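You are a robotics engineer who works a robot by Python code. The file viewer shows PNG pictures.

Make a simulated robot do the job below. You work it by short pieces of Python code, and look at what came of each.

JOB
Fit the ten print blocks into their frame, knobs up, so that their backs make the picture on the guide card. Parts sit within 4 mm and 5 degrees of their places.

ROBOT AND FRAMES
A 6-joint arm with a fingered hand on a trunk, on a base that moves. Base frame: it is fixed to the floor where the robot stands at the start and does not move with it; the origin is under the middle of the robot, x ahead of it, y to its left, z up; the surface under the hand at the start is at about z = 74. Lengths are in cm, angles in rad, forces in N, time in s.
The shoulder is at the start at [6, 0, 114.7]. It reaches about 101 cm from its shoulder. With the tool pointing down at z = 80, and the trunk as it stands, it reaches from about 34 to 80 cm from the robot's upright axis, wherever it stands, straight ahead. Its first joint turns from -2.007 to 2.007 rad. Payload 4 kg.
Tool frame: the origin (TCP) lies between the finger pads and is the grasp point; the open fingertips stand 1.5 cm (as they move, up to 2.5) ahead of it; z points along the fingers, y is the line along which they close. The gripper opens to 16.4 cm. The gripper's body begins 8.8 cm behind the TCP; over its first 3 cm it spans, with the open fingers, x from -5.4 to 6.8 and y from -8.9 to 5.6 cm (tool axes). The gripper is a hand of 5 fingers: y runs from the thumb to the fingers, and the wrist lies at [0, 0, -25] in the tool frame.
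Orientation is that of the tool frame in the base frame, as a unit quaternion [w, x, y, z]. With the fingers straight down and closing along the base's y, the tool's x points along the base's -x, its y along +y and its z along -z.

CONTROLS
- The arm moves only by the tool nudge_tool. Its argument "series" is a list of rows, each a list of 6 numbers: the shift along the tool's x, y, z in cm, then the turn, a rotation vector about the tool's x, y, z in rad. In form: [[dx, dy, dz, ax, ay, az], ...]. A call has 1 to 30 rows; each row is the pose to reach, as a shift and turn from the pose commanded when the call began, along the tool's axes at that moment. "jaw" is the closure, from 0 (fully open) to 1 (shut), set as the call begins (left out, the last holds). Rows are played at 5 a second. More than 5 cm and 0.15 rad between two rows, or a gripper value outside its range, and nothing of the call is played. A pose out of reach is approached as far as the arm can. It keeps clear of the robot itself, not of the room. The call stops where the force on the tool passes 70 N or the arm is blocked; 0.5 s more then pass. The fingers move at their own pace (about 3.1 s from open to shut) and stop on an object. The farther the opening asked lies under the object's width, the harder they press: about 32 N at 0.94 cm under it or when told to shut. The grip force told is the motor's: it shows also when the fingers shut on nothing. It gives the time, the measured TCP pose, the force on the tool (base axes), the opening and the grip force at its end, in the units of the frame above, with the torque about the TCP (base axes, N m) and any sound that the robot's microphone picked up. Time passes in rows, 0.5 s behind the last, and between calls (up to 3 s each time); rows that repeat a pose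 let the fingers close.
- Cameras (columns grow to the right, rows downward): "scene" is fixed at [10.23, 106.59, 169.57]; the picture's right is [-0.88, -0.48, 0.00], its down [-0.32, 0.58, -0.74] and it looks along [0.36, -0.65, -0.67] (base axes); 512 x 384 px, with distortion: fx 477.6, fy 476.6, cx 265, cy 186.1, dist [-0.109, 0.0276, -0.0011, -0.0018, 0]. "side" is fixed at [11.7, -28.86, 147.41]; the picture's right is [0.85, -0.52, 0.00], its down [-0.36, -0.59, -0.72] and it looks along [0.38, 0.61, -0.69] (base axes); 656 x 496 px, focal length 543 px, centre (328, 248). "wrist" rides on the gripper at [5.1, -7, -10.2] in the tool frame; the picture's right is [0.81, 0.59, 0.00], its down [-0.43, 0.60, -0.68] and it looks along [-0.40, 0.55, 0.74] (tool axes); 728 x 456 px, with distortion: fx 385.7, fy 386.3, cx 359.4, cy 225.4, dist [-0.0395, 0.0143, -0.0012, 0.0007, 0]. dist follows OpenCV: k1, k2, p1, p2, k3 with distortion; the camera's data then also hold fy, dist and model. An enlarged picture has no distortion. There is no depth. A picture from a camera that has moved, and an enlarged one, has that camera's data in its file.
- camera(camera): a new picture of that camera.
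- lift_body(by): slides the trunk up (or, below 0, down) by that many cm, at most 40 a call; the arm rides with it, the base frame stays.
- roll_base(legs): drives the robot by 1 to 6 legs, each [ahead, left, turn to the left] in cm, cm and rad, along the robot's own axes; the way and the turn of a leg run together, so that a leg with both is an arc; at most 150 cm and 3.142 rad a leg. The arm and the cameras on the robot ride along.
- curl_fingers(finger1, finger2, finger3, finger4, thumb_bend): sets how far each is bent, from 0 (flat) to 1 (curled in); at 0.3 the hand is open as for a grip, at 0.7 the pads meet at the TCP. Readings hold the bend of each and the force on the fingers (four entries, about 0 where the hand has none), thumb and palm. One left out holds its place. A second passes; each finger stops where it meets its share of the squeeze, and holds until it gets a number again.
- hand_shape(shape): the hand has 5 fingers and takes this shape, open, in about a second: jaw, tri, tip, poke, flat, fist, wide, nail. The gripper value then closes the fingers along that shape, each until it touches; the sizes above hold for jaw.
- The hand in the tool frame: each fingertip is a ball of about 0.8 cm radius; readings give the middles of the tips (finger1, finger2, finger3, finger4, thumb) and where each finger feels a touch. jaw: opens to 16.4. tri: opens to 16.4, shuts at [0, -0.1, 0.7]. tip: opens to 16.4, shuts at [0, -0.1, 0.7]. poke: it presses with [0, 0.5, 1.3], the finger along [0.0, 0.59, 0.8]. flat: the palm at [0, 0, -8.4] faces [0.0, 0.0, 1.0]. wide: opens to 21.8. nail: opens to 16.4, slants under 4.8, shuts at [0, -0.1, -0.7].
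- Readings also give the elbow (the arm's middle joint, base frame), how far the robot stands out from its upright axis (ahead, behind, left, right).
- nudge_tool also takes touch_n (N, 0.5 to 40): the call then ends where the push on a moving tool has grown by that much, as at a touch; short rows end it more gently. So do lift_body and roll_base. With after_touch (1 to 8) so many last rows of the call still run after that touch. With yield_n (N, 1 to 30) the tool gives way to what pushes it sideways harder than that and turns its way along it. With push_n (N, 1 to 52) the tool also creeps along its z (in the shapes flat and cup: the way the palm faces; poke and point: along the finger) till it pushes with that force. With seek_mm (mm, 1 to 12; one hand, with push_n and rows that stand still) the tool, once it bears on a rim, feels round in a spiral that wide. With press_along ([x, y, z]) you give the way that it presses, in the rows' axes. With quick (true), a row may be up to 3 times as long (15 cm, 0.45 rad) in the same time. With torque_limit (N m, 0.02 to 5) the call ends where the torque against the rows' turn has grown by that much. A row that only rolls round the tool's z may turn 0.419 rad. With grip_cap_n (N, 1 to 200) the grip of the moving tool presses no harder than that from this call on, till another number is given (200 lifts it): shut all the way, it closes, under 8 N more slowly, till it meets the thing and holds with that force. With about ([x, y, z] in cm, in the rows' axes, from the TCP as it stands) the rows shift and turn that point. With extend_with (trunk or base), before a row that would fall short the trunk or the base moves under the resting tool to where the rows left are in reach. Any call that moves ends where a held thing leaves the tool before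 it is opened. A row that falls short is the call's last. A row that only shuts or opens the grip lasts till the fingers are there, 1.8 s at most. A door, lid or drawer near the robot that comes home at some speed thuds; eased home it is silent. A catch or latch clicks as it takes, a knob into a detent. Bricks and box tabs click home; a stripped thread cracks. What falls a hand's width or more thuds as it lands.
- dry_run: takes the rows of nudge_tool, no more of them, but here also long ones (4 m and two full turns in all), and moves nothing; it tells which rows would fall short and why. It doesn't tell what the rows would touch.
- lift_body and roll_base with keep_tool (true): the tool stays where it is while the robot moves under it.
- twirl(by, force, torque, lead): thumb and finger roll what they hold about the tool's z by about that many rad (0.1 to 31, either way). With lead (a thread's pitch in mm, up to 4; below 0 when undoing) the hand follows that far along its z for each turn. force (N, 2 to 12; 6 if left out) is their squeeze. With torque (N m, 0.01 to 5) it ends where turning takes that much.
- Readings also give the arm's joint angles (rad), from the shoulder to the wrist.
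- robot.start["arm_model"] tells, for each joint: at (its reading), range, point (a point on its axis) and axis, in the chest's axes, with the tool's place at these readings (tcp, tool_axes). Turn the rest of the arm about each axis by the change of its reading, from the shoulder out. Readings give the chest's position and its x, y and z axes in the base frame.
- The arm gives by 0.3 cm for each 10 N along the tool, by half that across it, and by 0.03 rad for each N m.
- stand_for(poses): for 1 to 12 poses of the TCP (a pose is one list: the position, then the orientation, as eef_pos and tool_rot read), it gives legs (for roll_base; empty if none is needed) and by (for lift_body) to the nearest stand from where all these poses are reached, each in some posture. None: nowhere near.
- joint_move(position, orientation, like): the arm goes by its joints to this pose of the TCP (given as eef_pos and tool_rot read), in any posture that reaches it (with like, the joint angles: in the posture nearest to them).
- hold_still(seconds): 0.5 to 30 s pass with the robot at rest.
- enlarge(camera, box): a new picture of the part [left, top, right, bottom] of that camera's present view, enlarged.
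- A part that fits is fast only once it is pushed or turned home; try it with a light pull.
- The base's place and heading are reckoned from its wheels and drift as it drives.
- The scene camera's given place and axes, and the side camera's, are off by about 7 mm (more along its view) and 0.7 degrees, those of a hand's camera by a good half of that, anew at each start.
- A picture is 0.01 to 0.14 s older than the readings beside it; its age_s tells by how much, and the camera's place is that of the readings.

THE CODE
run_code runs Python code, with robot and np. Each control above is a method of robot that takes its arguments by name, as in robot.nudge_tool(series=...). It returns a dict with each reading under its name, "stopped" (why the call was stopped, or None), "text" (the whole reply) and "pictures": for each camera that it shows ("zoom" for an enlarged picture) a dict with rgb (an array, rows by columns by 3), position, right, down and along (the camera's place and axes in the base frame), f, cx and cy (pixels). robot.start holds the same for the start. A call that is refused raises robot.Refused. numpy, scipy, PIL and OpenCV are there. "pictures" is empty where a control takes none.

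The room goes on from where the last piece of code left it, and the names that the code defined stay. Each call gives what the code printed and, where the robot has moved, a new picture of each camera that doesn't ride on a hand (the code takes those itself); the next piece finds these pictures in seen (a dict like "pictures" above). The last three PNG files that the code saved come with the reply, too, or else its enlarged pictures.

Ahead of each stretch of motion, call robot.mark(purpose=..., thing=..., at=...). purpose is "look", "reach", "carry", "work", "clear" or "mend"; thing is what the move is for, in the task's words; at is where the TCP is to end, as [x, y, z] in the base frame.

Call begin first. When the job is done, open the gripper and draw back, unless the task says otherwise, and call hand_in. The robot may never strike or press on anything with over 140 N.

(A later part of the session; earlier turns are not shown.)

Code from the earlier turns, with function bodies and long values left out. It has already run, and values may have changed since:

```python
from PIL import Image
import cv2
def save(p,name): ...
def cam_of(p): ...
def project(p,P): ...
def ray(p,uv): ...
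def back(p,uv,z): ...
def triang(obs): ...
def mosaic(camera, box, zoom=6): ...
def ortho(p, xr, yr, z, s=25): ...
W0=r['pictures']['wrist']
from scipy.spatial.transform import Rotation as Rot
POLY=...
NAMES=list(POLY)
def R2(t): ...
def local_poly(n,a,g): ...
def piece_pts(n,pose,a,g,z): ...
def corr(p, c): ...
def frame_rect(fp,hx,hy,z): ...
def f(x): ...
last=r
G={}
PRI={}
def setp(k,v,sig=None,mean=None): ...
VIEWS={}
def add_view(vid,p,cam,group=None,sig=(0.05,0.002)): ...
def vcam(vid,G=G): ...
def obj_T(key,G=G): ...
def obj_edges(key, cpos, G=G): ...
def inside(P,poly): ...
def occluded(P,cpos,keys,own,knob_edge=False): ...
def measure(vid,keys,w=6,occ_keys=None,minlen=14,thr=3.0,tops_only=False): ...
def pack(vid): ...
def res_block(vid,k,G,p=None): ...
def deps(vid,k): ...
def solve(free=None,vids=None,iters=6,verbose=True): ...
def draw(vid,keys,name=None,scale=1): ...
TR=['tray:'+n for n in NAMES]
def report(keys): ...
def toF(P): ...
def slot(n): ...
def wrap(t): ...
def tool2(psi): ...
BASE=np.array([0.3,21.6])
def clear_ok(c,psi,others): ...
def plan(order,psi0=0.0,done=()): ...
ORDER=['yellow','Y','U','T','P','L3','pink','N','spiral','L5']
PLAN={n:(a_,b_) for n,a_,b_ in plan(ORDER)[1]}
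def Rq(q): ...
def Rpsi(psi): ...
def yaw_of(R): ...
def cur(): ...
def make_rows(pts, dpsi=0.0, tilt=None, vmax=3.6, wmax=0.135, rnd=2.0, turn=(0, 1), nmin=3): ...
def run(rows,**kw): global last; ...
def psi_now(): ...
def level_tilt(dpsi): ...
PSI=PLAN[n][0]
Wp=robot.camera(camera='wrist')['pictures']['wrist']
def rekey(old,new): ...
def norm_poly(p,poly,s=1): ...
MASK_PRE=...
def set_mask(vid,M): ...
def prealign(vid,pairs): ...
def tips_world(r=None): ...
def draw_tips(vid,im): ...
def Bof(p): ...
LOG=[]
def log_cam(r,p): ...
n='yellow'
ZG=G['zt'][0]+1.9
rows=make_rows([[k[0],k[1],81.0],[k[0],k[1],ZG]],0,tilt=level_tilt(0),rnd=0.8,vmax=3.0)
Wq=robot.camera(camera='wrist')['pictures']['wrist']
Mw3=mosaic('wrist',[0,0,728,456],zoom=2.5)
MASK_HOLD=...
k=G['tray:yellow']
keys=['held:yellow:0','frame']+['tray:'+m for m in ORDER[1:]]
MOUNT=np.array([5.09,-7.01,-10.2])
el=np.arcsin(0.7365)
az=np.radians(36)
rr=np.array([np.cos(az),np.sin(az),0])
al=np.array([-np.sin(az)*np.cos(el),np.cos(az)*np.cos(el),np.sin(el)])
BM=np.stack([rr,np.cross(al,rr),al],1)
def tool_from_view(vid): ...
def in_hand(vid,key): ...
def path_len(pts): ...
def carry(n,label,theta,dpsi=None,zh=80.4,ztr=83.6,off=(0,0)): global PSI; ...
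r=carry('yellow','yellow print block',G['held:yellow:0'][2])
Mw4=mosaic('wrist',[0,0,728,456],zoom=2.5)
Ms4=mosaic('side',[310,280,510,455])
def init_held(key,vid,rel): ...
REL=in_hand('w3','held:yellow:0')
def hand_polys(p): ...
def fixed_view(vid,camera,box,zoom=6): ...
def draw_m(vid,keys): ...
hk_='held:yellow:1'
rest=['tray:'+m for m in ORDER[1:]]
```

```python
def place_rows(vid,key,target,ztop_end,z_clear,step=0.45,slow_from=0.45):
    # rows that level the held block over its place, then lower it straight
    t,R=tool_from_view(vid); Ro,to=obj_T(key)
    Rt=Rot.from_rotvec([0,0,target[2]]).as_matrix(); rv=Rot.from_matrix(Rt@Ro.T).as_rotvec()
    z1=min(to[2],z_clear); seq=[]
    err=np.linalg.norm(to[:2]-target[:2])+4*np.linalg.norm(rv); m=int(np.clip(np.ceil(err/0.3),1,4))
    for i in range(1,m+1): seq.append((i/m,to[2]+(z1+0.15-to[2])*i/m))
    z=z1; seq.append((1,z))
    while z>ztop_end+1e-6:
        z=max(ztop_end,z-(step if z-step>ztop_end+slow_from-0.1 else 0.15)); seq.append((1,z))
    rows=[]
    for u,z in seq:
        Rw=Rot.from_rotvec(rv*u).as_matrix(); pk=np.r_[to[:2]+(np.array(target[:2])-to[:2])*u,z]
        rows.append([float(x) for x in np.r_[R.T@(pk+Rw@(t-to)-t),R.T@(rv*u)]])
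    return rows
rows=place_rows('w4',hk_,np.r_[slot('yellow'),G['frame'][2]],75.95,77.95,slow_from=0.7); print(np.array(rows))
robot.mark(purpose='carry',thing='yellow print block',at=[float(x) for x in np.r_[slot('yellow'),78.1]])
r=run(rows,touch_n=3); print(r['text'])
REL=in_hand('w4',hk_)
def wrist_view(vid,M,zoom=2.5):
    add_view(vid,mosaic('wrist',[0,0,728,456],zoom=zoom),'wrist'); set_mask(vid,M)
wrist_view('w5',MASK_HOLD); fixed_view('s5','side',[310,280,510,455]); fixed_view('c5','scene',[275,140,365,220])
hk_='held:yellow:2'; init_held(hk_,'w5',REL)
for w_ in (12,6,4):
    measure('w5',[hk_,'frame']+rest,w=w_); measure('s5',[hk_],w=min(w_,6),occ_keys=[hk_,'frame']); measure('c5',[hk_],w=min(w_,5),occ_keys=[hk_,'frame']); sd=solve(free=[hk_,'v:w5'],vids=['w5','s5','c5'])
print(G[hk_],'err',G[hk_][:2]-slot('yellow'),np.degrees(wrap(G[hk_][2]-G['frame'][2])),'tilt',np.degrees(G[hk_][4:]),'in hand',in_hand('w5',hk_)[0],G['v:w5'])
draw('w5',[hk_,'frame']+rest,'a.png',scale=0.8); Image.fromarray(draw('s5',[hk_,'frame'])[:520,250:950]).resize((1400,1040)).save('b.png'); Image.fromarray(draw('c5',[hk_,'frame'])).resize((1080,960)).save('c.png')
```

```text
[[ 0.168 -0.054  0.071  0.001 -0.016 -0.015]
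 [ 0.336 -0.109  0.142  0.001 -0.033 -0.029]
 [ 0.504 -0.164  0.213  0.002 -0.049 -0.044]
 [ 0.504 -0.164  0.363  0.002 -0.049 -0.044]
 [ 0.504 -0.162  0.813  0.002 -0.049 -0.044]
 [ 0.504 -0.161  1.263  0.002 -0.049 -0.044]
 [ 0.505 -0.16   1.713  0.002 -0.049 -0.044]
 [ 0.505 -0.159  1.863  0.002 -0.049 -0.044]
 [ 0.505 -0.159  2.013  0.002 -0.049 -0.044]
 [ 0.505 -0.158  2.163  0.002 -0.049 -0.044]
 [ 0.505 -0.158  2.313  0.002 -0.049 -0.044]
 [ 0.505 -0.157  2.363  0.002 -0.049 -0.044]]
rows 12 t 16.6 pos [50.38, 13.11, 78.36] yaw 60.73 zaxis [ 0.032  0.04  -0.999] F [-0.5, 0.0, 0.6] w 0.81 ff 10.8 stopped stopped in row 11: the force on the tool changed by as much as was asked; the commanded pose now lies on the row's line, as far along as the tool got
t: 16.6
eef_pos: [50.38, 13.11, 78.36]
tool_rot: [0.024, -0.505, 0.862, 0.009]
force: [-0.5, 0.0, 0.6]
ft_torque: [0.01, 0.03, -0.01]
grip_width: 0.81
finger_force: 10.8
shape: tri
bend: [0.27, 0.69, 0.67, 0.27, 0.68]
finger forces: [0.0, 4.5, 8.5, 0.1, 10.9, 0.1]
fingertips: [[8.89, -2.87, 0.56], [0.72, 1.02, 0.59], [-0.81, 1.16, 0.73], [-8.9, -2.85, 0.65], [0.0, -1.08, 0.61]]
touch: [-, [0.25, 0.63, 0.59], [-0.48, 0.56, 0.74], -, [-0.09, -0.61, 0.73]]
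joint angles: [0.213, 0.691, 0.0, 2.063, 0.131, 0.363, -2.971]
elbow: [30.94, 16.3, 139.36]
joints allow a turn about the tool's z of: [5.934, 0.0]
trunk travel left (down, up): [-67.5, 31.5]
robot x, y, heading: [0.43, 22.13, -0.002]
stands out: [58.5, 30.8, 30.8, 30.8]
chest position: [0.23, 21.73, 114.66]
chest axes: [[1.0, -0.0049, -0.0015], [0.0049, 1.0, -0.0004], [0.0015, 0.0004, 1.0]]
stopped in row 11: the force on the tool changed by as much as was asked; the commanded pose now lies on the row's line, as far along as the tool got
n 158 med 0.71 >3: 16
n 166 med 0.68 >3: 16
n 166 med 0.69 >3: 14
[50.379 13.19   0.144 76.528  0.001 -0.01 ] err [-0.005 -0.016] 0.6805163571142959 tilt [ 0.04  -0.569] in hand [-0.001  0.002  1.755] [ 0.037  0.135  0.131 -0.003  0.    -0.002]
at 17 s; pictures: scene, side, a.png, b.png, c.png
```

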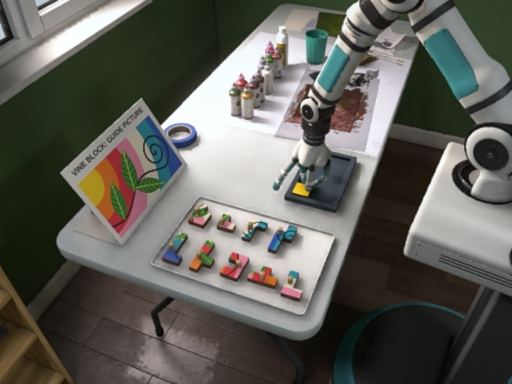

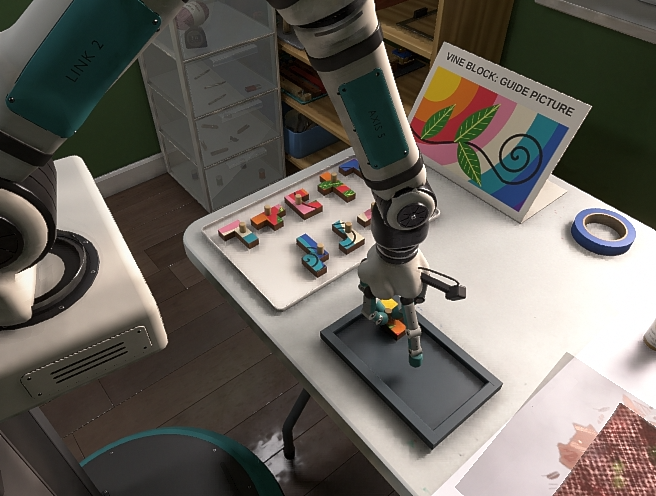

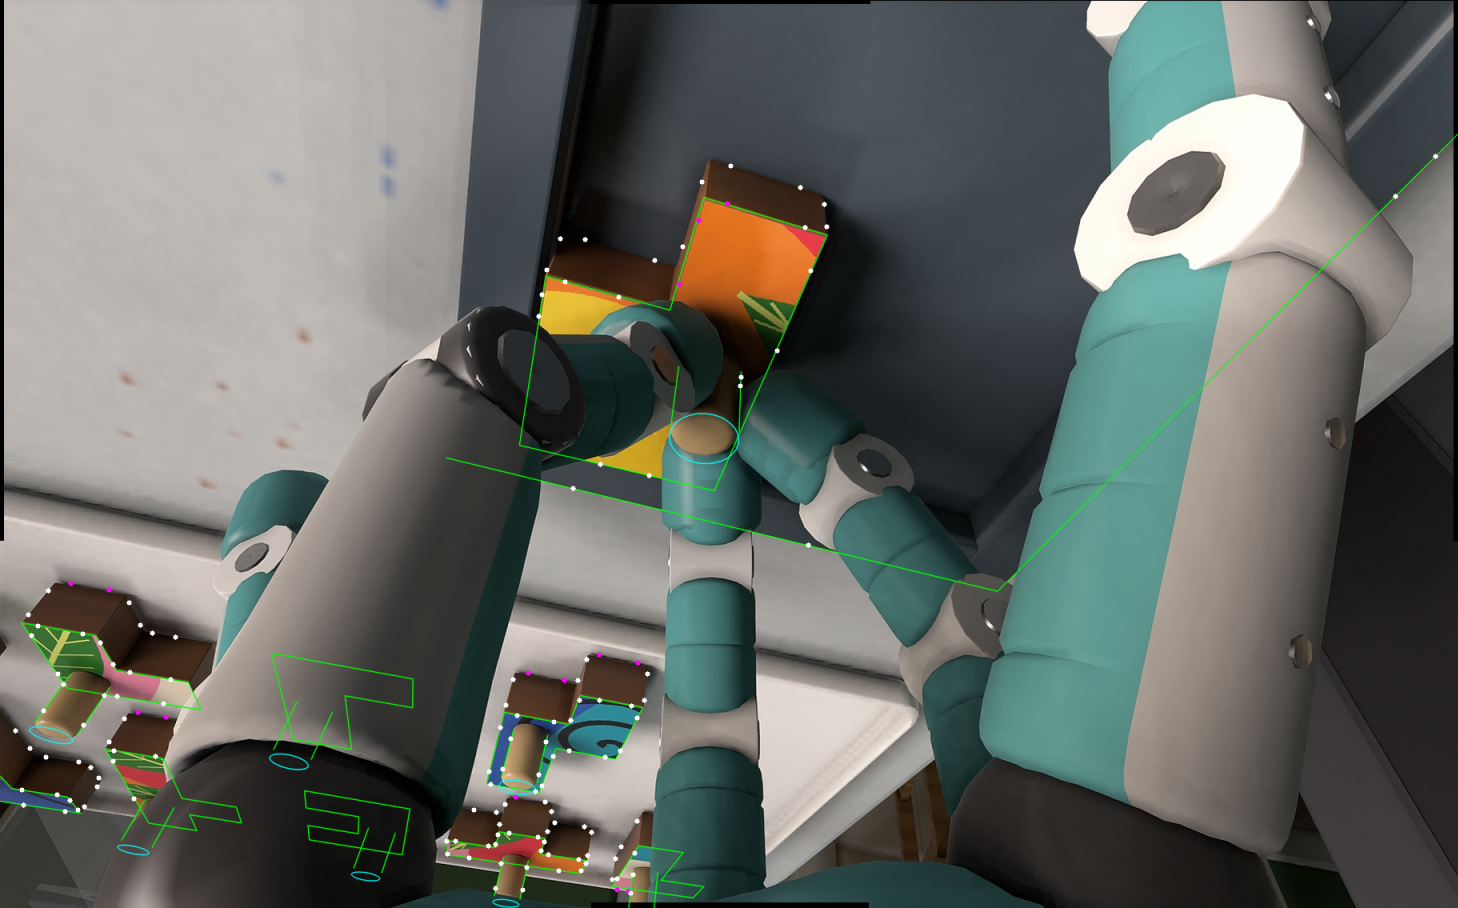

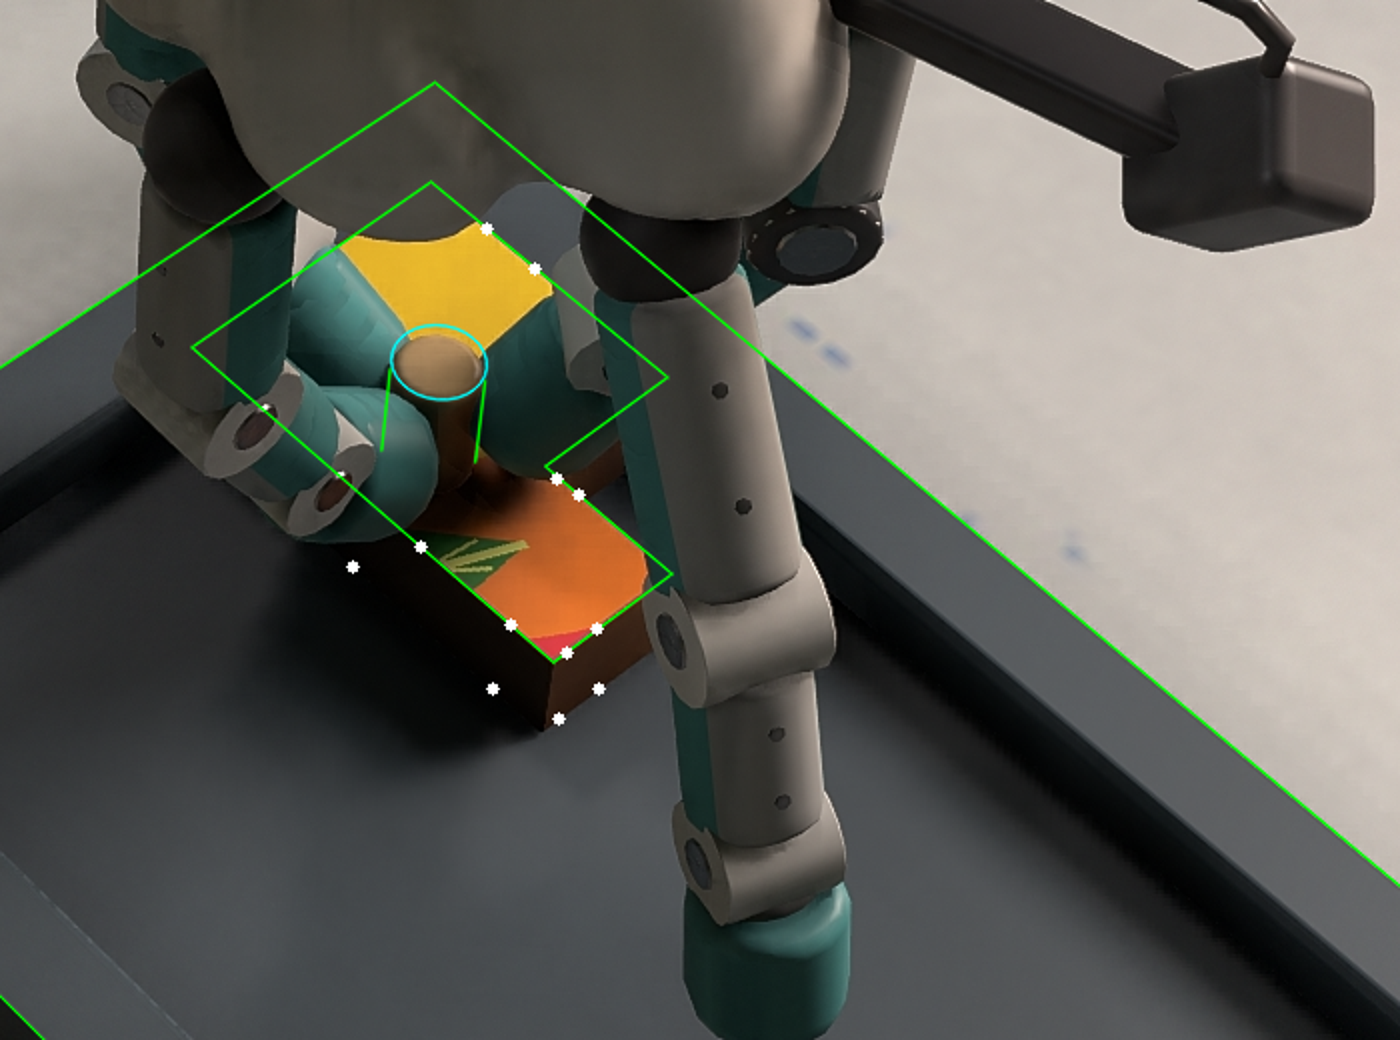

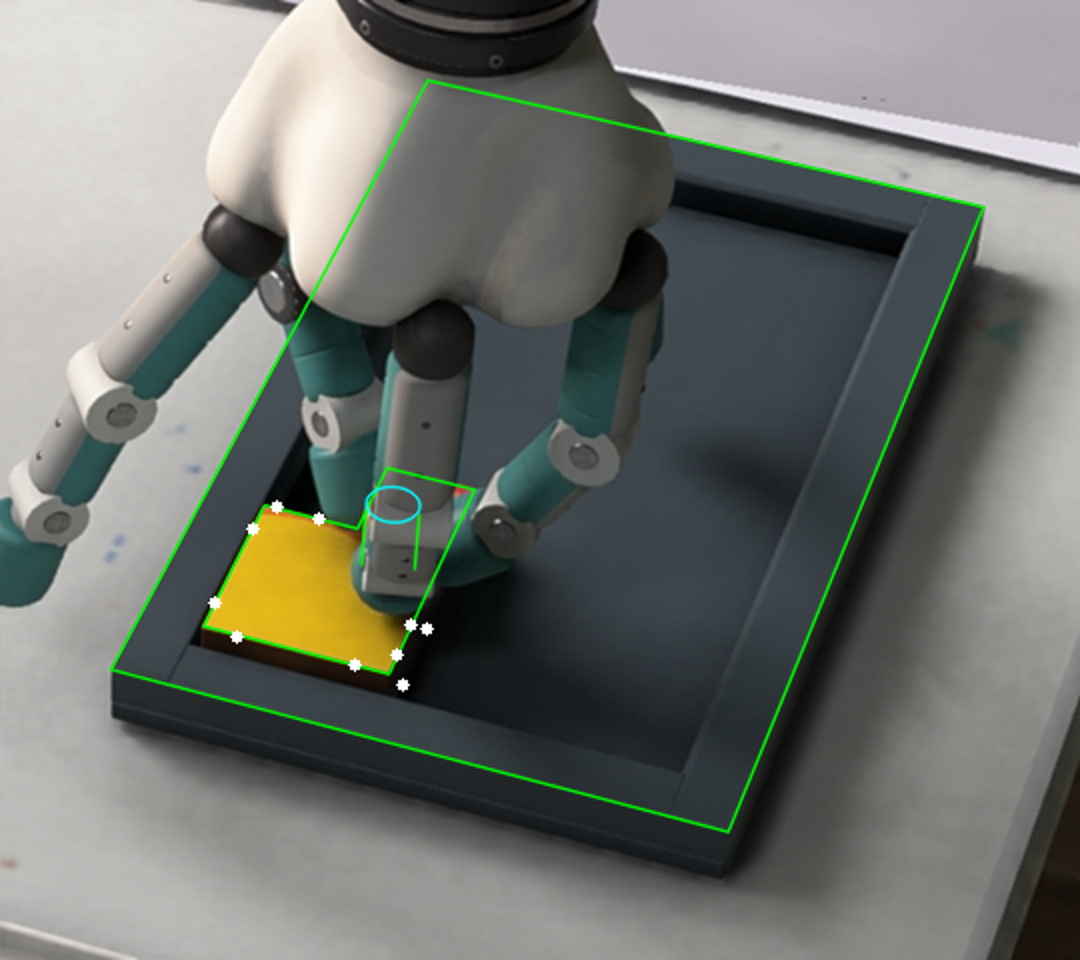

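```python
def clear_ok(c,psi,others):
    az=np.arctan2(*(c-BASE)[::-1]); q6=-1.571-psi+az
    if abs(q6)>2.55: return False
    T=tool2(psi); pts=[]
    for an in(54,126,-90):
        for r_ in(1.45,1.9,2.4): pts.append((c+T@(r_*np.array([np.cos(np.radians(an)),np.sin(np.radians(an))])),2.15))
    for sx in(1,-1):
        for r_ in (9.0,9.8,10.7,11.6): pts.append((c+T@(np.array([sx*0.951,-0.309])*r_),2.55))
    for p_,d_ in pts:
        if p_[0]>80.5: return False
        for o in others:
            if np.linalg.norm(p_-o)<d_: return False
    return True
import itertools, time
DONE=['yellow']; cands=[]
for order in (['Y','U','T','P','L3','pink','N','spiral','L5'],['Y','U','T','P','L3','pink','spiral','N','L5'],['Y','U','T','L3','P','pink','spiral','N','L5'],['T','Y','U','P','L3','pink','spiral','N','L5'],['Y','T','U','P','L3','pink','spiral','N','L5'],['Y','U','P','T','L3','pink','N','spiral','L5'],['Y','U','T','P','L3','pink','spiral','L5','N'],['Y','U','P','T','L3','pink','spiral','L5','N'],['Y','U','P','L3','T','pink','spiral','N','L5'],['Y','U','P','L3','T','spiral','pink','N','L5']):
    b=plan(order,psi0=psi_now(),done=DONE); print(None if b is None else (round(b[0],2),[(n,round(np.degrees(a_)),round(np.degrees(b_))) for n,a_,b_ in b[1]]))
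    if b: cands.append((b[0],order,b[1]))
```

```text
None
None
None
None
None
None
None
None
None
None
at 17 s; pictures: none, as the robot has not moved
```

```python
def ranges(ok,grid):
    out=[];s=None
    for g_,o in zip(grid,ok):
        if o and s is None: s=g_
        if o: e=g_
        if not o and s is not None: out.append((s,e)); s=None
    if s is not None: out.append((s,e))
    return out
def show(order,done):
    grid=list(range(-280,70,2))
    for i,n in enumerate(order):
        rest=[G['tray:'+m][:2] for m in order[i+1:]]; put=[slot(m) for m in list(done)+order[:i]]
        d=wrap(G['frame'][2]-G['tray:'+n][2])
        a_=[clear_ok(slot(n),np.radians(g_),put+rest) for g_ in grid]; b_=[clear_ok(G['tray:'+n][:2],np.radians(g_)-d,put+rest) for g_ in grid]
        print(n,round(np.degrees(d)),'place',ranges(a_,grid),'pick(as place)',ranges(b_,grid),'both',ranges(np.array(a_)&np.array(b_),grid))
show(['Y','U','T','P','L3','pink','N','spiral','L5'],DONE)
```

```text
Y 1 place [(-200, -182), (16, 34)] pick(as place) [(-210, -206), (-172, -162), (-132, -76), (-52, -18), (44, 68)] both []
U 2 place [(-248, -204), (-176, 12), (40, 42)] pick(as place) [(-208, -174), (-144, -62), (-42, -30), (0, 68)] both [(-208, -204), (-176, -174), (-144, -62), (-42, -30), (0, 12), (40, 42)]
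T -92 place [(-248, -210), (-166, -66), (-22, 42)] pick(as place) [(-280, -246), (-226, -102), (-82, -8)] both [(-248, -246), (-226, -210), (-166, -102), (-82, -66), (-22, -8)]
P 2 place [(-248, -242), (-210, -188), (-156, -152), (-104, -98), (-66, 28)] pick(as place) [(-144, -102), (-94, -34), (68, 68)] both [(-104, -102), (-66, -34)]
L3 88 place [(-164, -146), (-20, -2)] pick(as place) [(-134, -74), (-40, 68)] both [(-20, -2)]
pink -1 place [(-212, -210), (-170, -114), (-68, -66), (-26, 34)] pick(as place) [(-204, 68)] both [(-170, -114), (-68, -66), (-26, 34)]
N -90 place [(-214, -156), (-136, -134), (-70, 28)] pick(as place) [(-254, -72), (-38, -22)] both [(-214, -156), (-136, -134), (-38, -22)]
spiral 89 place [(-212, -152), (-68, 32)] pick(as place) [(-134, 68)] both [(-68, 32)]
L5 -180 place [(-248, -192), (-160, -154), (-104, 24)] pick(as place) [(-280, -196), (-128, -102)] both [(-248, -196), (-104, -102)]
at 17 s; pictures: none, as the robot has not moved
```

```python
cands=[]
for order in (['U','Y','T','P','L3','pink','N','spiral','L5'],['U','Y','T','P','L3','pink','spiral','N','L5'],['U','Y','P','T','L3','pink','spiral','N','L5'],['T','U','Y','P','L3','pink','spiral','N','L5'],['U','T','Y','P','L3','pink','spiral','N','L5'],['U','Y','T','P','L3','pink','spiral','L5','N'],['U','Y','P','L3','T','pink','spiral','N','L5'],['U','Y','P','L3','T','spiral','pink','N','L5'],['U','Y','P','L3','T','spiral','pink','L5','N'],['U','Y','T','L3','P','pink','spiral','N','L5']):
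    b=plan(order,psi0=psi_now(),done=DONE); print(None if b is None else (round(b[0],2),[(n,round(np.degrees(a_)),round(np.degrees(b_))) for n,a_,b_ in b[1]]))
    if b: cands.append((b[0],order,b[1]))
show(['U','Y','T','P','L3','pink','spiral','N','L5'],DONE)
```

```text
None
None
None
None
None
None
None
None
None
None
U 2 place [(-248, -204), (-176, 12), (40, 42)] pick(as place) [(-208, -198), (-144, -62), (-42, -30), (0, 18), (48, 68)] both [(-208, -204), (-144, -62), (-42, -30), (0, 12)]
Y 1 place [(-200, -182), (16, 34)] pick(as place) [(-210, -206), (-172, -76), (-52, 10), (44, 68)] both []
T -92 place [(-248, -210), (-166, -66), (-22, 42)] pick(as place) [(-280, -246), (-226, -102), (-82, -8)] both [(-248, -246), (-226, -210), (-166, -102), (-82, -66), (-22, -8)]
P 2 place [(-248, -242), (-210, -188), (-156, -152), (-104, -98), (-66, 28)] pick(as place) [(-144, -102), (-94, -34), (68, 68)] both [(-104, -102), (-66, -34)]
L3 88 place [(-164, -146), (-20, -2)] pick(as place) [(-134, -74), (-40, 68)] both [(-20, -2)]
pink -1 place [(-212, -210), (-170, -114), (-68, -66), (-26, 34)] pick(as place) [(-204, 68)] both [(-170, -114), (-68, -66), (-26, 34)]
spiral 89 place [(-212, -152), (-68, 32)] pick(as place) [(-134, -74), (-40, 68)] both [(-40, 32)]
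N -90 place [(-214, -156), (-136, -134), (-70, 28)] pick(as place) [(-280, -22)] both [(-214, -156), (-136, -134), (-70, -22)]
L5 -180 place [(-248, -192), (-160, -154), (-104, 24)] pick(as place) [(-280, -196), (-128, -102)] both [(-248, -196), (-104, -102)]
at 17 s; pictures: none, as the robot has not moved
```

```python
def plan_all(todo,done,psi0,first=None):
    grid=np.radians(np.arange(-280,70,3.)); tab={}
    for n in todo:
        d0=wrap(G['frame'][2]-G['tray:'+n][2]); ds=[d0] if abs(d0)<2.5 else [d0,d0-np.sign(d0)*2*np.pi]
        pl=np.concatenate([grid for d in ds]); pk=np.concatenate([grid-d for d in ds])
        c=G['tray:'+n][:2]; s=slot(n); dn=[slot(m) for m in done]
        base=np.array([clear_ok(s,a_,dn) and clear_ok(c,b_,[]) for a_,b_ in zip(pl,pk)])
        okput={m:np.array([bb and clear_ok(s,a_,[slot(m)]) for a_,bb in zip(pl,base)]) for m in todo if m!=n}
        oktray={m:np.array([bb and clear_ok(c,b_,[G['tray:'+m][:2]]) for b_,bb in zip(pk,base)]) for m in todo if m!=n}
        tab[n]=(pl,pk,base,okput,oktray)
    layer={frozenset():[(0.0,psi0,[])]}
    for step in range(len(todo)):
        nxt={}
        for S,st in layer.items():
            cs=np.array([x[0] for x in st]); ps=np.array([x[1] for x in st])
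            for n in todo:
                if n in S or (step==0 and first and n!=first): continue
                pl,pk,ok,okput,oktray=tab[n]; ok=ok.copy()
                for m in todo:
                    if m!=n: ok&=okput[m] if m in S else oktray[m]
                edge=~(np.roll(ok,1)&np.roll(ok,-1))
                for i in np.where(ok)[0]:
                    c=cs+(pk[i]-ps)**2; j=c.argmin(); cc=c[j]+0.02*(pl[i]+0.6)**2+0.25*edge[i]+0.004*(len(todo)-step)*POLY[n][1][0]
                    D=nxt.setdefault(S|{n},{}); key=round(pl[i],3)
                    if key not in D or D[key][0]>cc: D[key]=(cc,pl[i],st[j][2]+[(n,pk[i],pl[i])])
        layer={S:list(D.values()) for S,D in nxt.items()}
    if not layer: return None
    return min(list(layer.values())[0],key=lambda t:t[0])
todo=[m for m in NAMES if m not in DONE]
for first in (None,'U','L5','T'):
    b=plan_all(todo,DONE,psi_now(),first); print(None if b is None else (round(b[0],2),[(n,round(np.degrees(a_)),round(np.degrees(b_))) for n,a_,b_ in b[2]]))
```

```text
(np.float64(1.37), [('L5', 68, -112), ('P', -105, -103), ('L3', -89, -1), ('U', 6, 8), ('Y', 19, 20), ('T', 22, -70), ('spiral', -69, 20), ('pink', 24, 23), ('N', 23, -67)])
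(np.float64(2.71), [('U', 6, 8), ('T', 16, -76), ('spiral', -66, 23), ('pink', 33, 32), ('L5', 56, -124), ('P', -108, -106), ('L3', -89, -1), ('Y', 19, 20), ('N', 23, -67)])
(np.float64(1.37), [('L5', 68, -112), ('P', -105, -103), ('L3', -89, -1), ('U', 6, 8), ('Y', 19, 20), ('T', 22, -70), ('spiral', -69, 20), ('pink', 24, 23), ('N', 23, -67)])
(np.float64(1.81), [('T', 58, -34), ('U', -39, -37), ('pink', -48, -49), ('spiral', -60, 29), ('L5', 56, -124), ('P', -108, -106), ('L3', -89, -1), ('Y', 19, 20), ('N', 23, -67)])
at 17 s; pictures: none, as the robot has not moved
```

```python
b=plan_all(todo,DONE,psi_now(),'L5'); ORDER=[x[0] for x in b[2]]; PLAN={n:(a_,b_) for n,a_,b_ in b[2]}
LABEL={'yellow':'yellow print block','L5':'blue L print block','P':'leaf and stem print block','L3':'small leaf print block','U':'U-shaped print block','Y':'long leaf print block','T':'T-shaped print block','spiral':'cream and teal spiral print block','pink':'pink and teal print block','N':'blue spiral print block'}
setp('zp',76.48,0.15); VN=[5]; HZ=2.05
def fl(p): return [float(x) for x in p]
def release(n,key,jaw=0.8,rise=3.0):
    p0,R=cur()
    robot.mark(purpose='clear',thing=LABEL[n],at=fl(p0+[0,0,rise]))
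    rows=[[0.]*6]*2+[fl(np.r_[R.T@np.array([0,0,z]),0,0,0]) for z in (0.5,1.6,rise)]
    run(rows,jaw=jaw)
    setp('put:'+n,G[key][:3],[1,1,.2])
    if n not in DONE: DONE.append(n)
def reach(n,zh=81.6,ztr=84.0):
    global PSI
    k=G['tray:'+n]; p0=cur()[0]; d=PLAN[n][0]-psi_now(); u=(k[:2]-p0[:2]); u/=np.linalg.norm(u)
    pts=[np.r_[p0[:2]+3*u,ztr],np.r_[k[:2]-3*u,ztr],[k[0],k[1],zh]]
    rows=make_rows(pts,d,tilt=level_tilt(d),rnd=2.0,turn=(0.05,0.92),vmax=4.2)
    t=robot.dry_run(series=rows)['text'].split('\n')[0]; assert t.startswith('every row'),t
    robot.mark(purpose='reach',thing=LABEL[n],at=fl([k[0],k[1],G['zt'][0]+HZ]))
    run(rows,jaw=0.8); PSI=PLAN[n][0]
def statics(skip=None):
    return ['frame']+['put:'+m for m in DONE]+['tray:'+m for m in NAMES if m not in DONE and m!=skip]
def perr(key):
    n=key.split(':')[1]; e=(G[key][:2]-slot(n))@R2(G['frame'][2])
    return '%s err mm (%.2f,%.2f) deg %.2f'%(key,e[0]*10,e[1]*10,np.degrees(wrap(G[key][2]-G['frame'][2])))
def fresh(key):
    # earlier views keep their own copy of this pose
    rekey(key,key+':o%d'%VN[0])
def drop(vid):
    g_=VIEWS[vid]['group']; del VIEWS[vid]
    if g_: del G[g_]; del PRI[g_]
def look_frame(tag,show=True):
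    s,c='sf'+tag,'cf'+tag
    fixed_view(s,'side',[310,280,510,455]); fixed_view(c,'scene',[275,140,365,220])
    PUT=['put:'+m for m in DONE]; f0=G['frame'].copy()
    for w_ in (6,3):
        measure(s,PUT+['frame'],w=w_,tops_only=True); measure(c,PUT+['frame'],w=w_,tops_only=True); solve(free=PUT+['frame','zp'],vids=[s,c],verbose=w_==3)
    print('frame shift',G['frame']-f0,'zp',G['zp'])
    for k in PUT: print(perr(k))
    return draw(s,PUT+['frame'])
def look_pick(n):
    VN[0]+=1; v='w%d'%VN[0]; s='s%d'%VN[0]; key='tray:'+n; k0=G[key].copy()
    wrist_view(v,MASK_PRE); fixed_view(s,'side',[195,145,450,320])
    K=[k for k in statics() if k.startswith('tray') or k=='frame']
    for w_ in (12,4):
        measure(v,K,w=w_); measure(s,[k for k in K if k!='frame'],w=min(w_,5)); solve(free=['v:'+v],vids=[v],verbose=False)
    solve(free=['v:'+v,key],vids=[v,s])
    nobs=sum(len(VIEWS[q]['pk'].get(key,[[]])[0]) for q in (v,s)); rr=np.concatenate([res_block(q,key,G) for q in (v,s) if key in VIEWS[q]['pk']])
    print(key,'moved',G[key]-k0,'obs',nobs,'good',int((abs(rr)<3).sum()),'view',G['v:'+v],'tool',tool_from_view(v)[0])
    ok=np.linalg.norm(G[key][:2]-k0[:2])<0.15 and (abs(rr)<3).sum()>=14 and (abs(rr)<3).mean()>0.75
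    return v,s,ok
release('yellow','held:yellow:2')
reach('L5')
Image.fromarray(look_frame('1')).save('a.png')
v,s,ok=look_pick('L5'); print(ok); draw(v,statics(),'b.png',scale=0.8); draw(s,statics(),'c.png',scale=0.8)
```

```text
rows 5 t 19.1 pos [50.29, 13.06, 81.29] yaw 60.67 zaxis [ 0.032  0.04  -0.999] F [0.9, -0.2, -0.4] w 3.41 ff 0.1 stopped None
rows 13 t 22.3 pos [70.72, 50.72, 81.54] yaw 68.40 zaxis [-0.003 -0.002 -1.   ] F [0.2, 0.1, -0.2] w 3.41 ff 0.1 stopped None
n 46 med 0.46 >3: 0
frame shift [-0.002 -0.005 -0.   ] zp [76.534]
put:yellow err mm (-0.09,0.08) deg 0.59
n 78 med 0.47 >3: 3
tray:L5 moved [ 0.004 -0.007  0.001] obs 54 good 53 view [ 0.129  0.03   0.212 -0.001  0.005 -0.   ] tool [70.585 50.935 81.524]
True
at 22 s; pictures: scene, side, a.png, b.png, c.png
```

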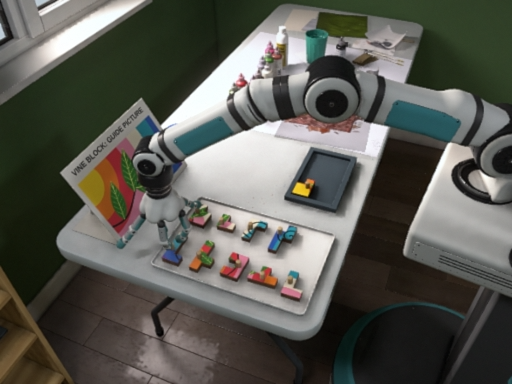

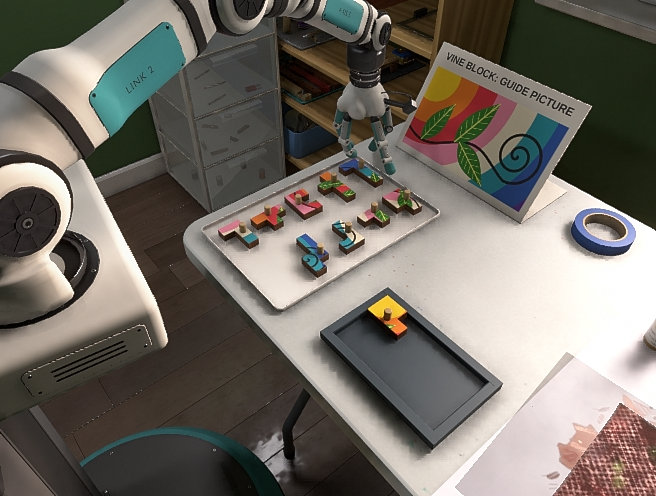

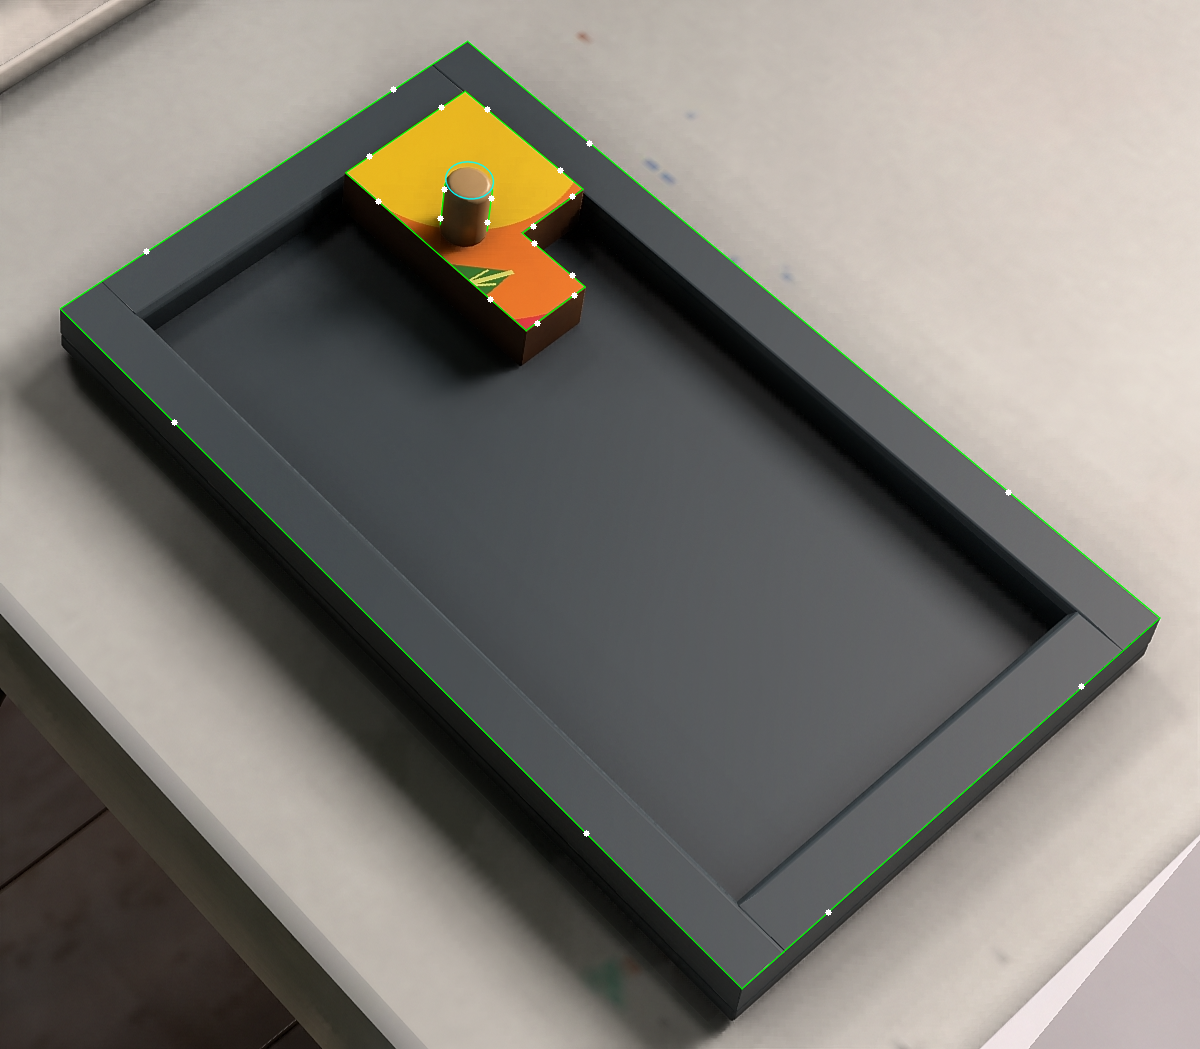

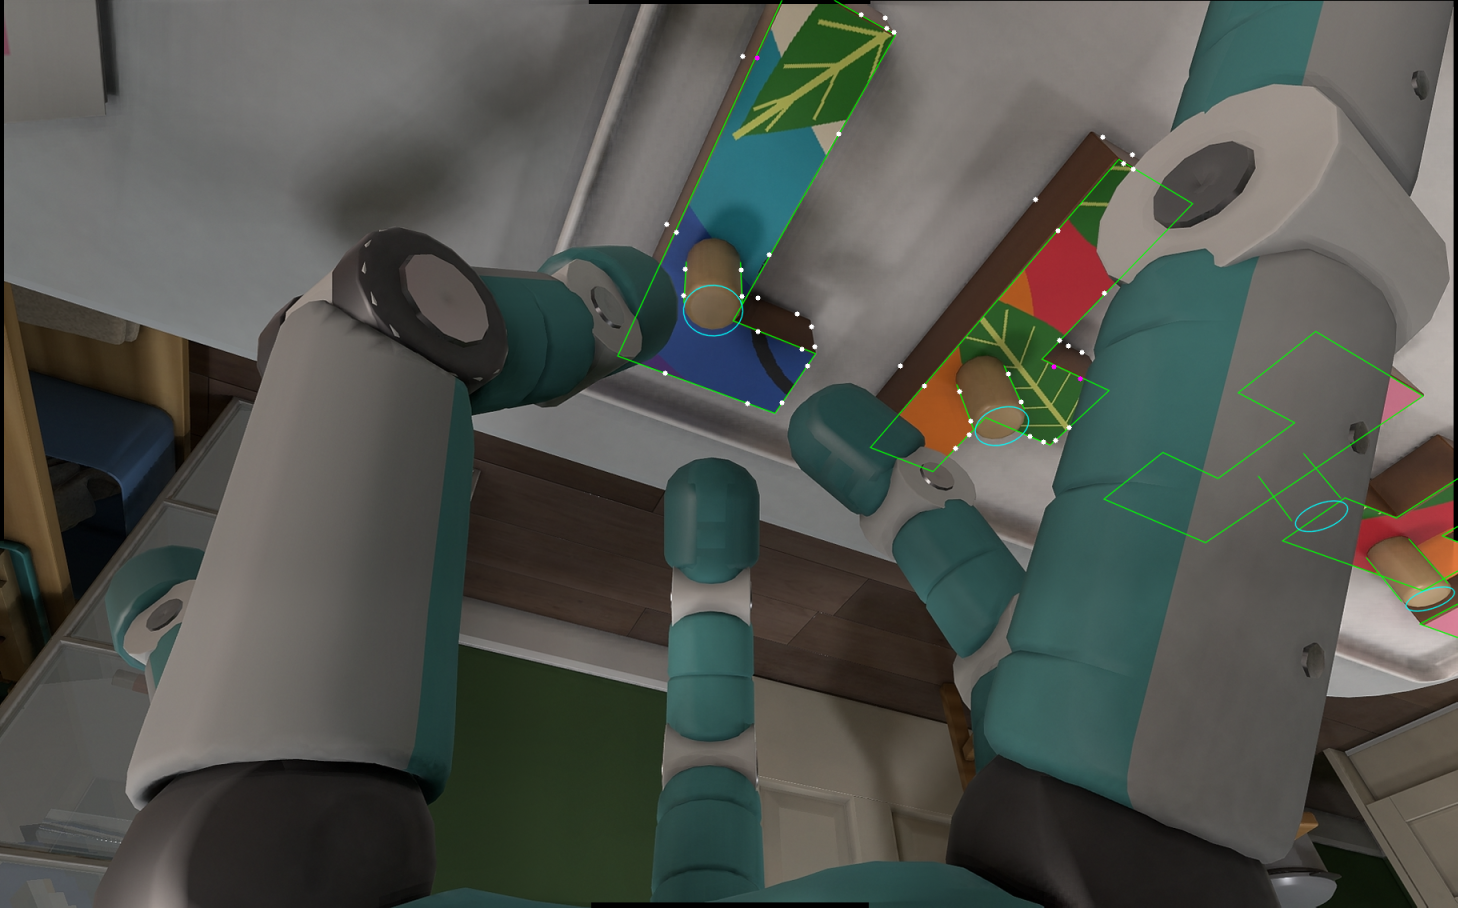

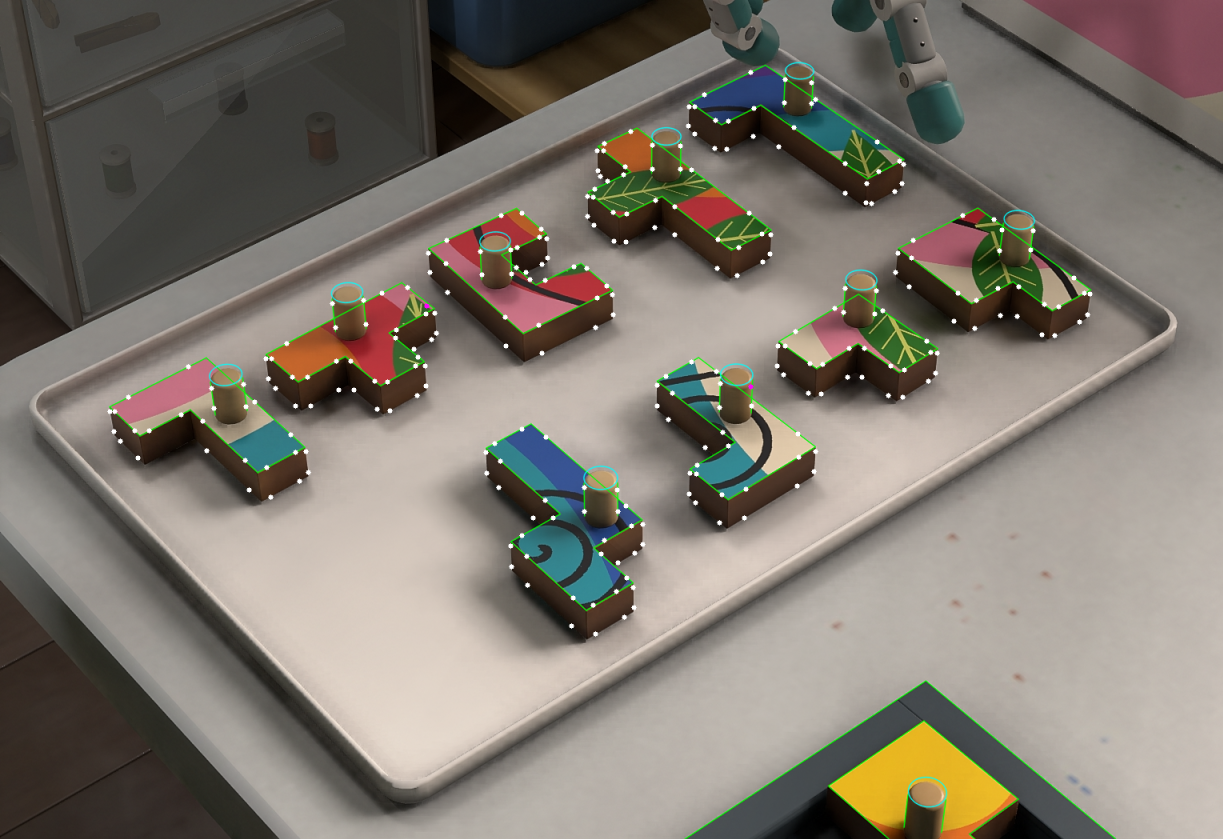

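```python
for k in list(PRI):
    if k.startswith('v:') and k!='v:w0': PRI[k]=(np.zeros(6),np.array([0.1]*3+[0.0025]*3))
_add=add_view
def add_view(vid,p,cam,group=None,sig=(0.1,0.0025)): _add(vid,p,cam,group,sig)
t0=time.time(); sd=solve(iters=4); print(time.time()-t0)
report(['wrist','zt','zp','frame','fdim','g']+[k for k in G if k.startswith('v:')])
print('in hand',in_hand('w4','held:yellow:1')[0],in_hand('w5','held:yellow:2')[0],in_hand('w3','held:yellow:0')[0])
KOFF=in_hand('w4','held:yellow:1')[0]*[1,1,0]
def grasp(n,v):
    t,R=tool_from_view(v); k=G['tray:'+n]
    tgt=np.array([k[0],k[1],G['zt'][0]+HZ])-R@KOFF; d=tgt-t
    p0=cur()[0]; robot.mark(purpose='reach',thing=LABEL[n],at=fl(p0+d))
    dxy=np.linalg.norm(d[:2])
    pts=[p0+d] if dxy<0.35 else [p0+[d[0],d[1],-0.9],p0+d]
    rows=make_rows(pts,0,rnd=0.8,vmax=3.0); run(rows)
    r=run([[0.]*6],jaw=1.0,grip_cap_n=12); print(r['fingertips'],r['finger forces'])
    return 0.6<r['grip_width']<1.4 and r['finger_force']>4
def carry(n,ztr=83.9,dh=2.15):
    global PSI
    p0=cur()[0]; s=slot(n); theta=G['tray:'+n][2]; zh=G['zp'][0]+HZ+dh
    d=wrap(G['frame'][2]-theta); want=PLAN[n][1]-PLAN[n][0]; d+=2*np.pi*np.round((want-d)/(2*np.pi))
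    pts=[[p0[0],p0[1],ztr],[s[0],s[1],ztr],[s[0],s[1],zh]]; L=path_len(pts)-1.6
    rows=make_rows(pts,d,tilt=level_tilt(d),rnd=1.3,turn=(4.2/L,1-2.2/L),wmax=0.145,vmax=4.0)
    t=robot.dry_run(series=rows)['text'].split('\n')[0]; assert t.startswith('every row'),t
    robot.mark(purpose='carry',thing=LABEL[n],at=fl([s[0],s[1],G['zp'][0]+HZ]))
    r=run(rows); PSI=PSI+d; print(r['fingertips'],r['finger forces'],r['joint angles']); return r
def look_held(n,rel=None,ws=(24,12,6,4)):
    VN[0]+=1; v,s,c=['%s%d'%(q,VN[0]) for q in 'wsc']; key='held:%s:%d'%(n,VN[0])
    wrist_view(v,MASK_HOLD); fixed_view(s,'side',[310,270,510,455]); fixed_view(c,'scene',[270,130,365,220])
    if rel is None:
        t,R=tool_from_view(v); rel=(KOFF+[0,0,HZ-0.05],R.T@Rot.from_rotvec([0,0,G['frame'][2]]).as_matrix())
    init_held(key,v,rel); K=statics(n)
    for w_ in (16,6):
        measure(v,K,w=w_,occ_keys=K+[key]); 
        if VIEWS[v]['obs']: solve(free=['v:'+v],vids=[v],verbose=False)
    init_held(key,v,rel); KF=[k for k in K if not k.startswith('tray')]
    for w_ in ws:
        measure(v,[key],w=w_,occ_keys=K+[key]); measure(s,[key],w=max(3,w_//2),occ_keys=KF+[key]); measure(c,[key],w=max(3,w_//3),occ_keys=KF+[key])
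        if w_<=6: measure(v,K,w=w_,occ_keys=K+[key])
        sd=solve(free=[key,'v:'+v],vids=[v,s,c],verbose=w_==ws[-1])
    print(perr(key),'z %.2f'%G[key][3],'tilt',np.degrees(G[key][4:]),'in hand',in_hand(v,key)[0],'sd',sd[key],'view',G['v:'+v])
    for q in (v,s,c):
        if key in VIEWS[q]['pk']: rr=res_block(q,key,G); print(q,len(rr),int((abs(rr)<3).sum()),end='; ')
    print()
    draw(v,K+[key],'a.png',scale=0.8)
    a_=draw(s,KF+[key]); b_=draw(c,KF+[key]); Image.fromarray(a_).save('b.png'); Image.fromarray(cv2.resize(b_,None,fx=1.6,fy=1.6)).save('c.png')
    return v,key
ok=grasp('L5',v); print(ok)
if ok:
    carry('L5'); v,key=look_held('L5')
```

```text
n 2148 med 0.41 >3: 37
0.9828193187713623
wrist [ 0.213 -0.132 -0.584 -0.004  0.002 -0.004] [0.069 0.093 0.104 0.001 0.002 0.002]
zt [76.091] [0.119]
zp [76.493] [0.119]
frame [49.002  5.803  0.13 ] [0.076 0.064 0.002]
fdim [ 7.616 12.417 75.96 ] [0.009 0.014 0.119]
g [0.07] [0.001]
v:w0 [-0.098 -0.174 -0.146  0.001 -0.002  0.   ] [0.07  0.059 0.06  0.001 0.001 0.001]
v:w1 [ 0.094 -0.05  -0.055 -0.     0.    -0.   ] [0.049 0.049 0.046 0.001 0.001 0.001]
v:w2 [ 0.041  0.048 -0.026 -0.001 -0.001  0.001] [0.062 0.054 0.052 0.001 0.001 0.001]
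v:w3 [-0.033  0.12  -0.024 -0.    -0.001  0.001] [0.062 0.053 0.052 0.001 0.001 0.001]
v:w4 [-0.092 -0.093 -0.013  0.002  0.     0.   ] [0.057 0.052 0.05  0.001 0.001 0.001]
v:w5 [-0.012  0.095  0.064 -0.002 -0.001 -0.002] [0.059 0.054 0.05  0.001 0.001 0.001]
v:w6 [ 0.07  -0.057  0.082  0.001  0.004 -0.001] [0.071 0.064 0.06  0.002 0.001 0.001]
in hand [-0.085  0.091  1.889] [-0.064  0.072  1.816] [-0.114  0.049  1.798]
rows 4 t 23.5 pos [70.83, 50.25, 78.3] yaw 68.40 zaxis [-0.003 -0.002 -1.   ] F [-1.0, -0.2, -1.0] w 3.41 ff 0.2 stopped None
rows 1 t 25.4 pos [70.83, 50.24, 78.29] yaw 68.40 zaxis [-0.003 -0.002 -1.   ] F [0.4, -0.7, 0.6] w 0.93 ff 8.9 stopped None
[[10.27, -3.43, -0.23], [0.55, 0.78, 0.57], [-0.85, 0.94, 0.67], [-10.35, -3.37, -0.28], [0.0, -1.18, 0.65]] [0.0, 4.8, 4.3, 0.1, 7.1, 0.1]
True
rows 26 t 31.9 pos [44.78, -1.86, 80.18] yaw -111.51 zaxis [ 0.003  0.002 -1.   ] F [-0.6, -0.3, -0.2] w 0.92 ff 12.4 stopped None
[[8.92, -2.98, 0.54], [0.55, 0.78, 0.57], [-0.85, 0.94, 0.67], [-8.94, -2.89, 0.53], [0.0, -1.18, 0.65]] [0.0, 5.9, 6.7, 0.0, 10.8, 0.1] [0.543, 0.656, 0.0, 2.049, 0.01, 0.435, -0.178]
n 42 med 0.73 >3: 2
held:L5:7 err mm (-3.98,-0.54) deg 3.45 z 77.92 tilt [0.533 0.345] in hand [-0.224 -0.038  2.126] sd [0.008 0.007 0.002 0.012 0.002 0.005] view [ 0.033 -0.023 -0.02  -0.002  0.001  0.001]
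w7 16 15; s7 12 11; c7 10 10;
at 32 s; pictures: scene, side, a.png, b.png, c.png
```

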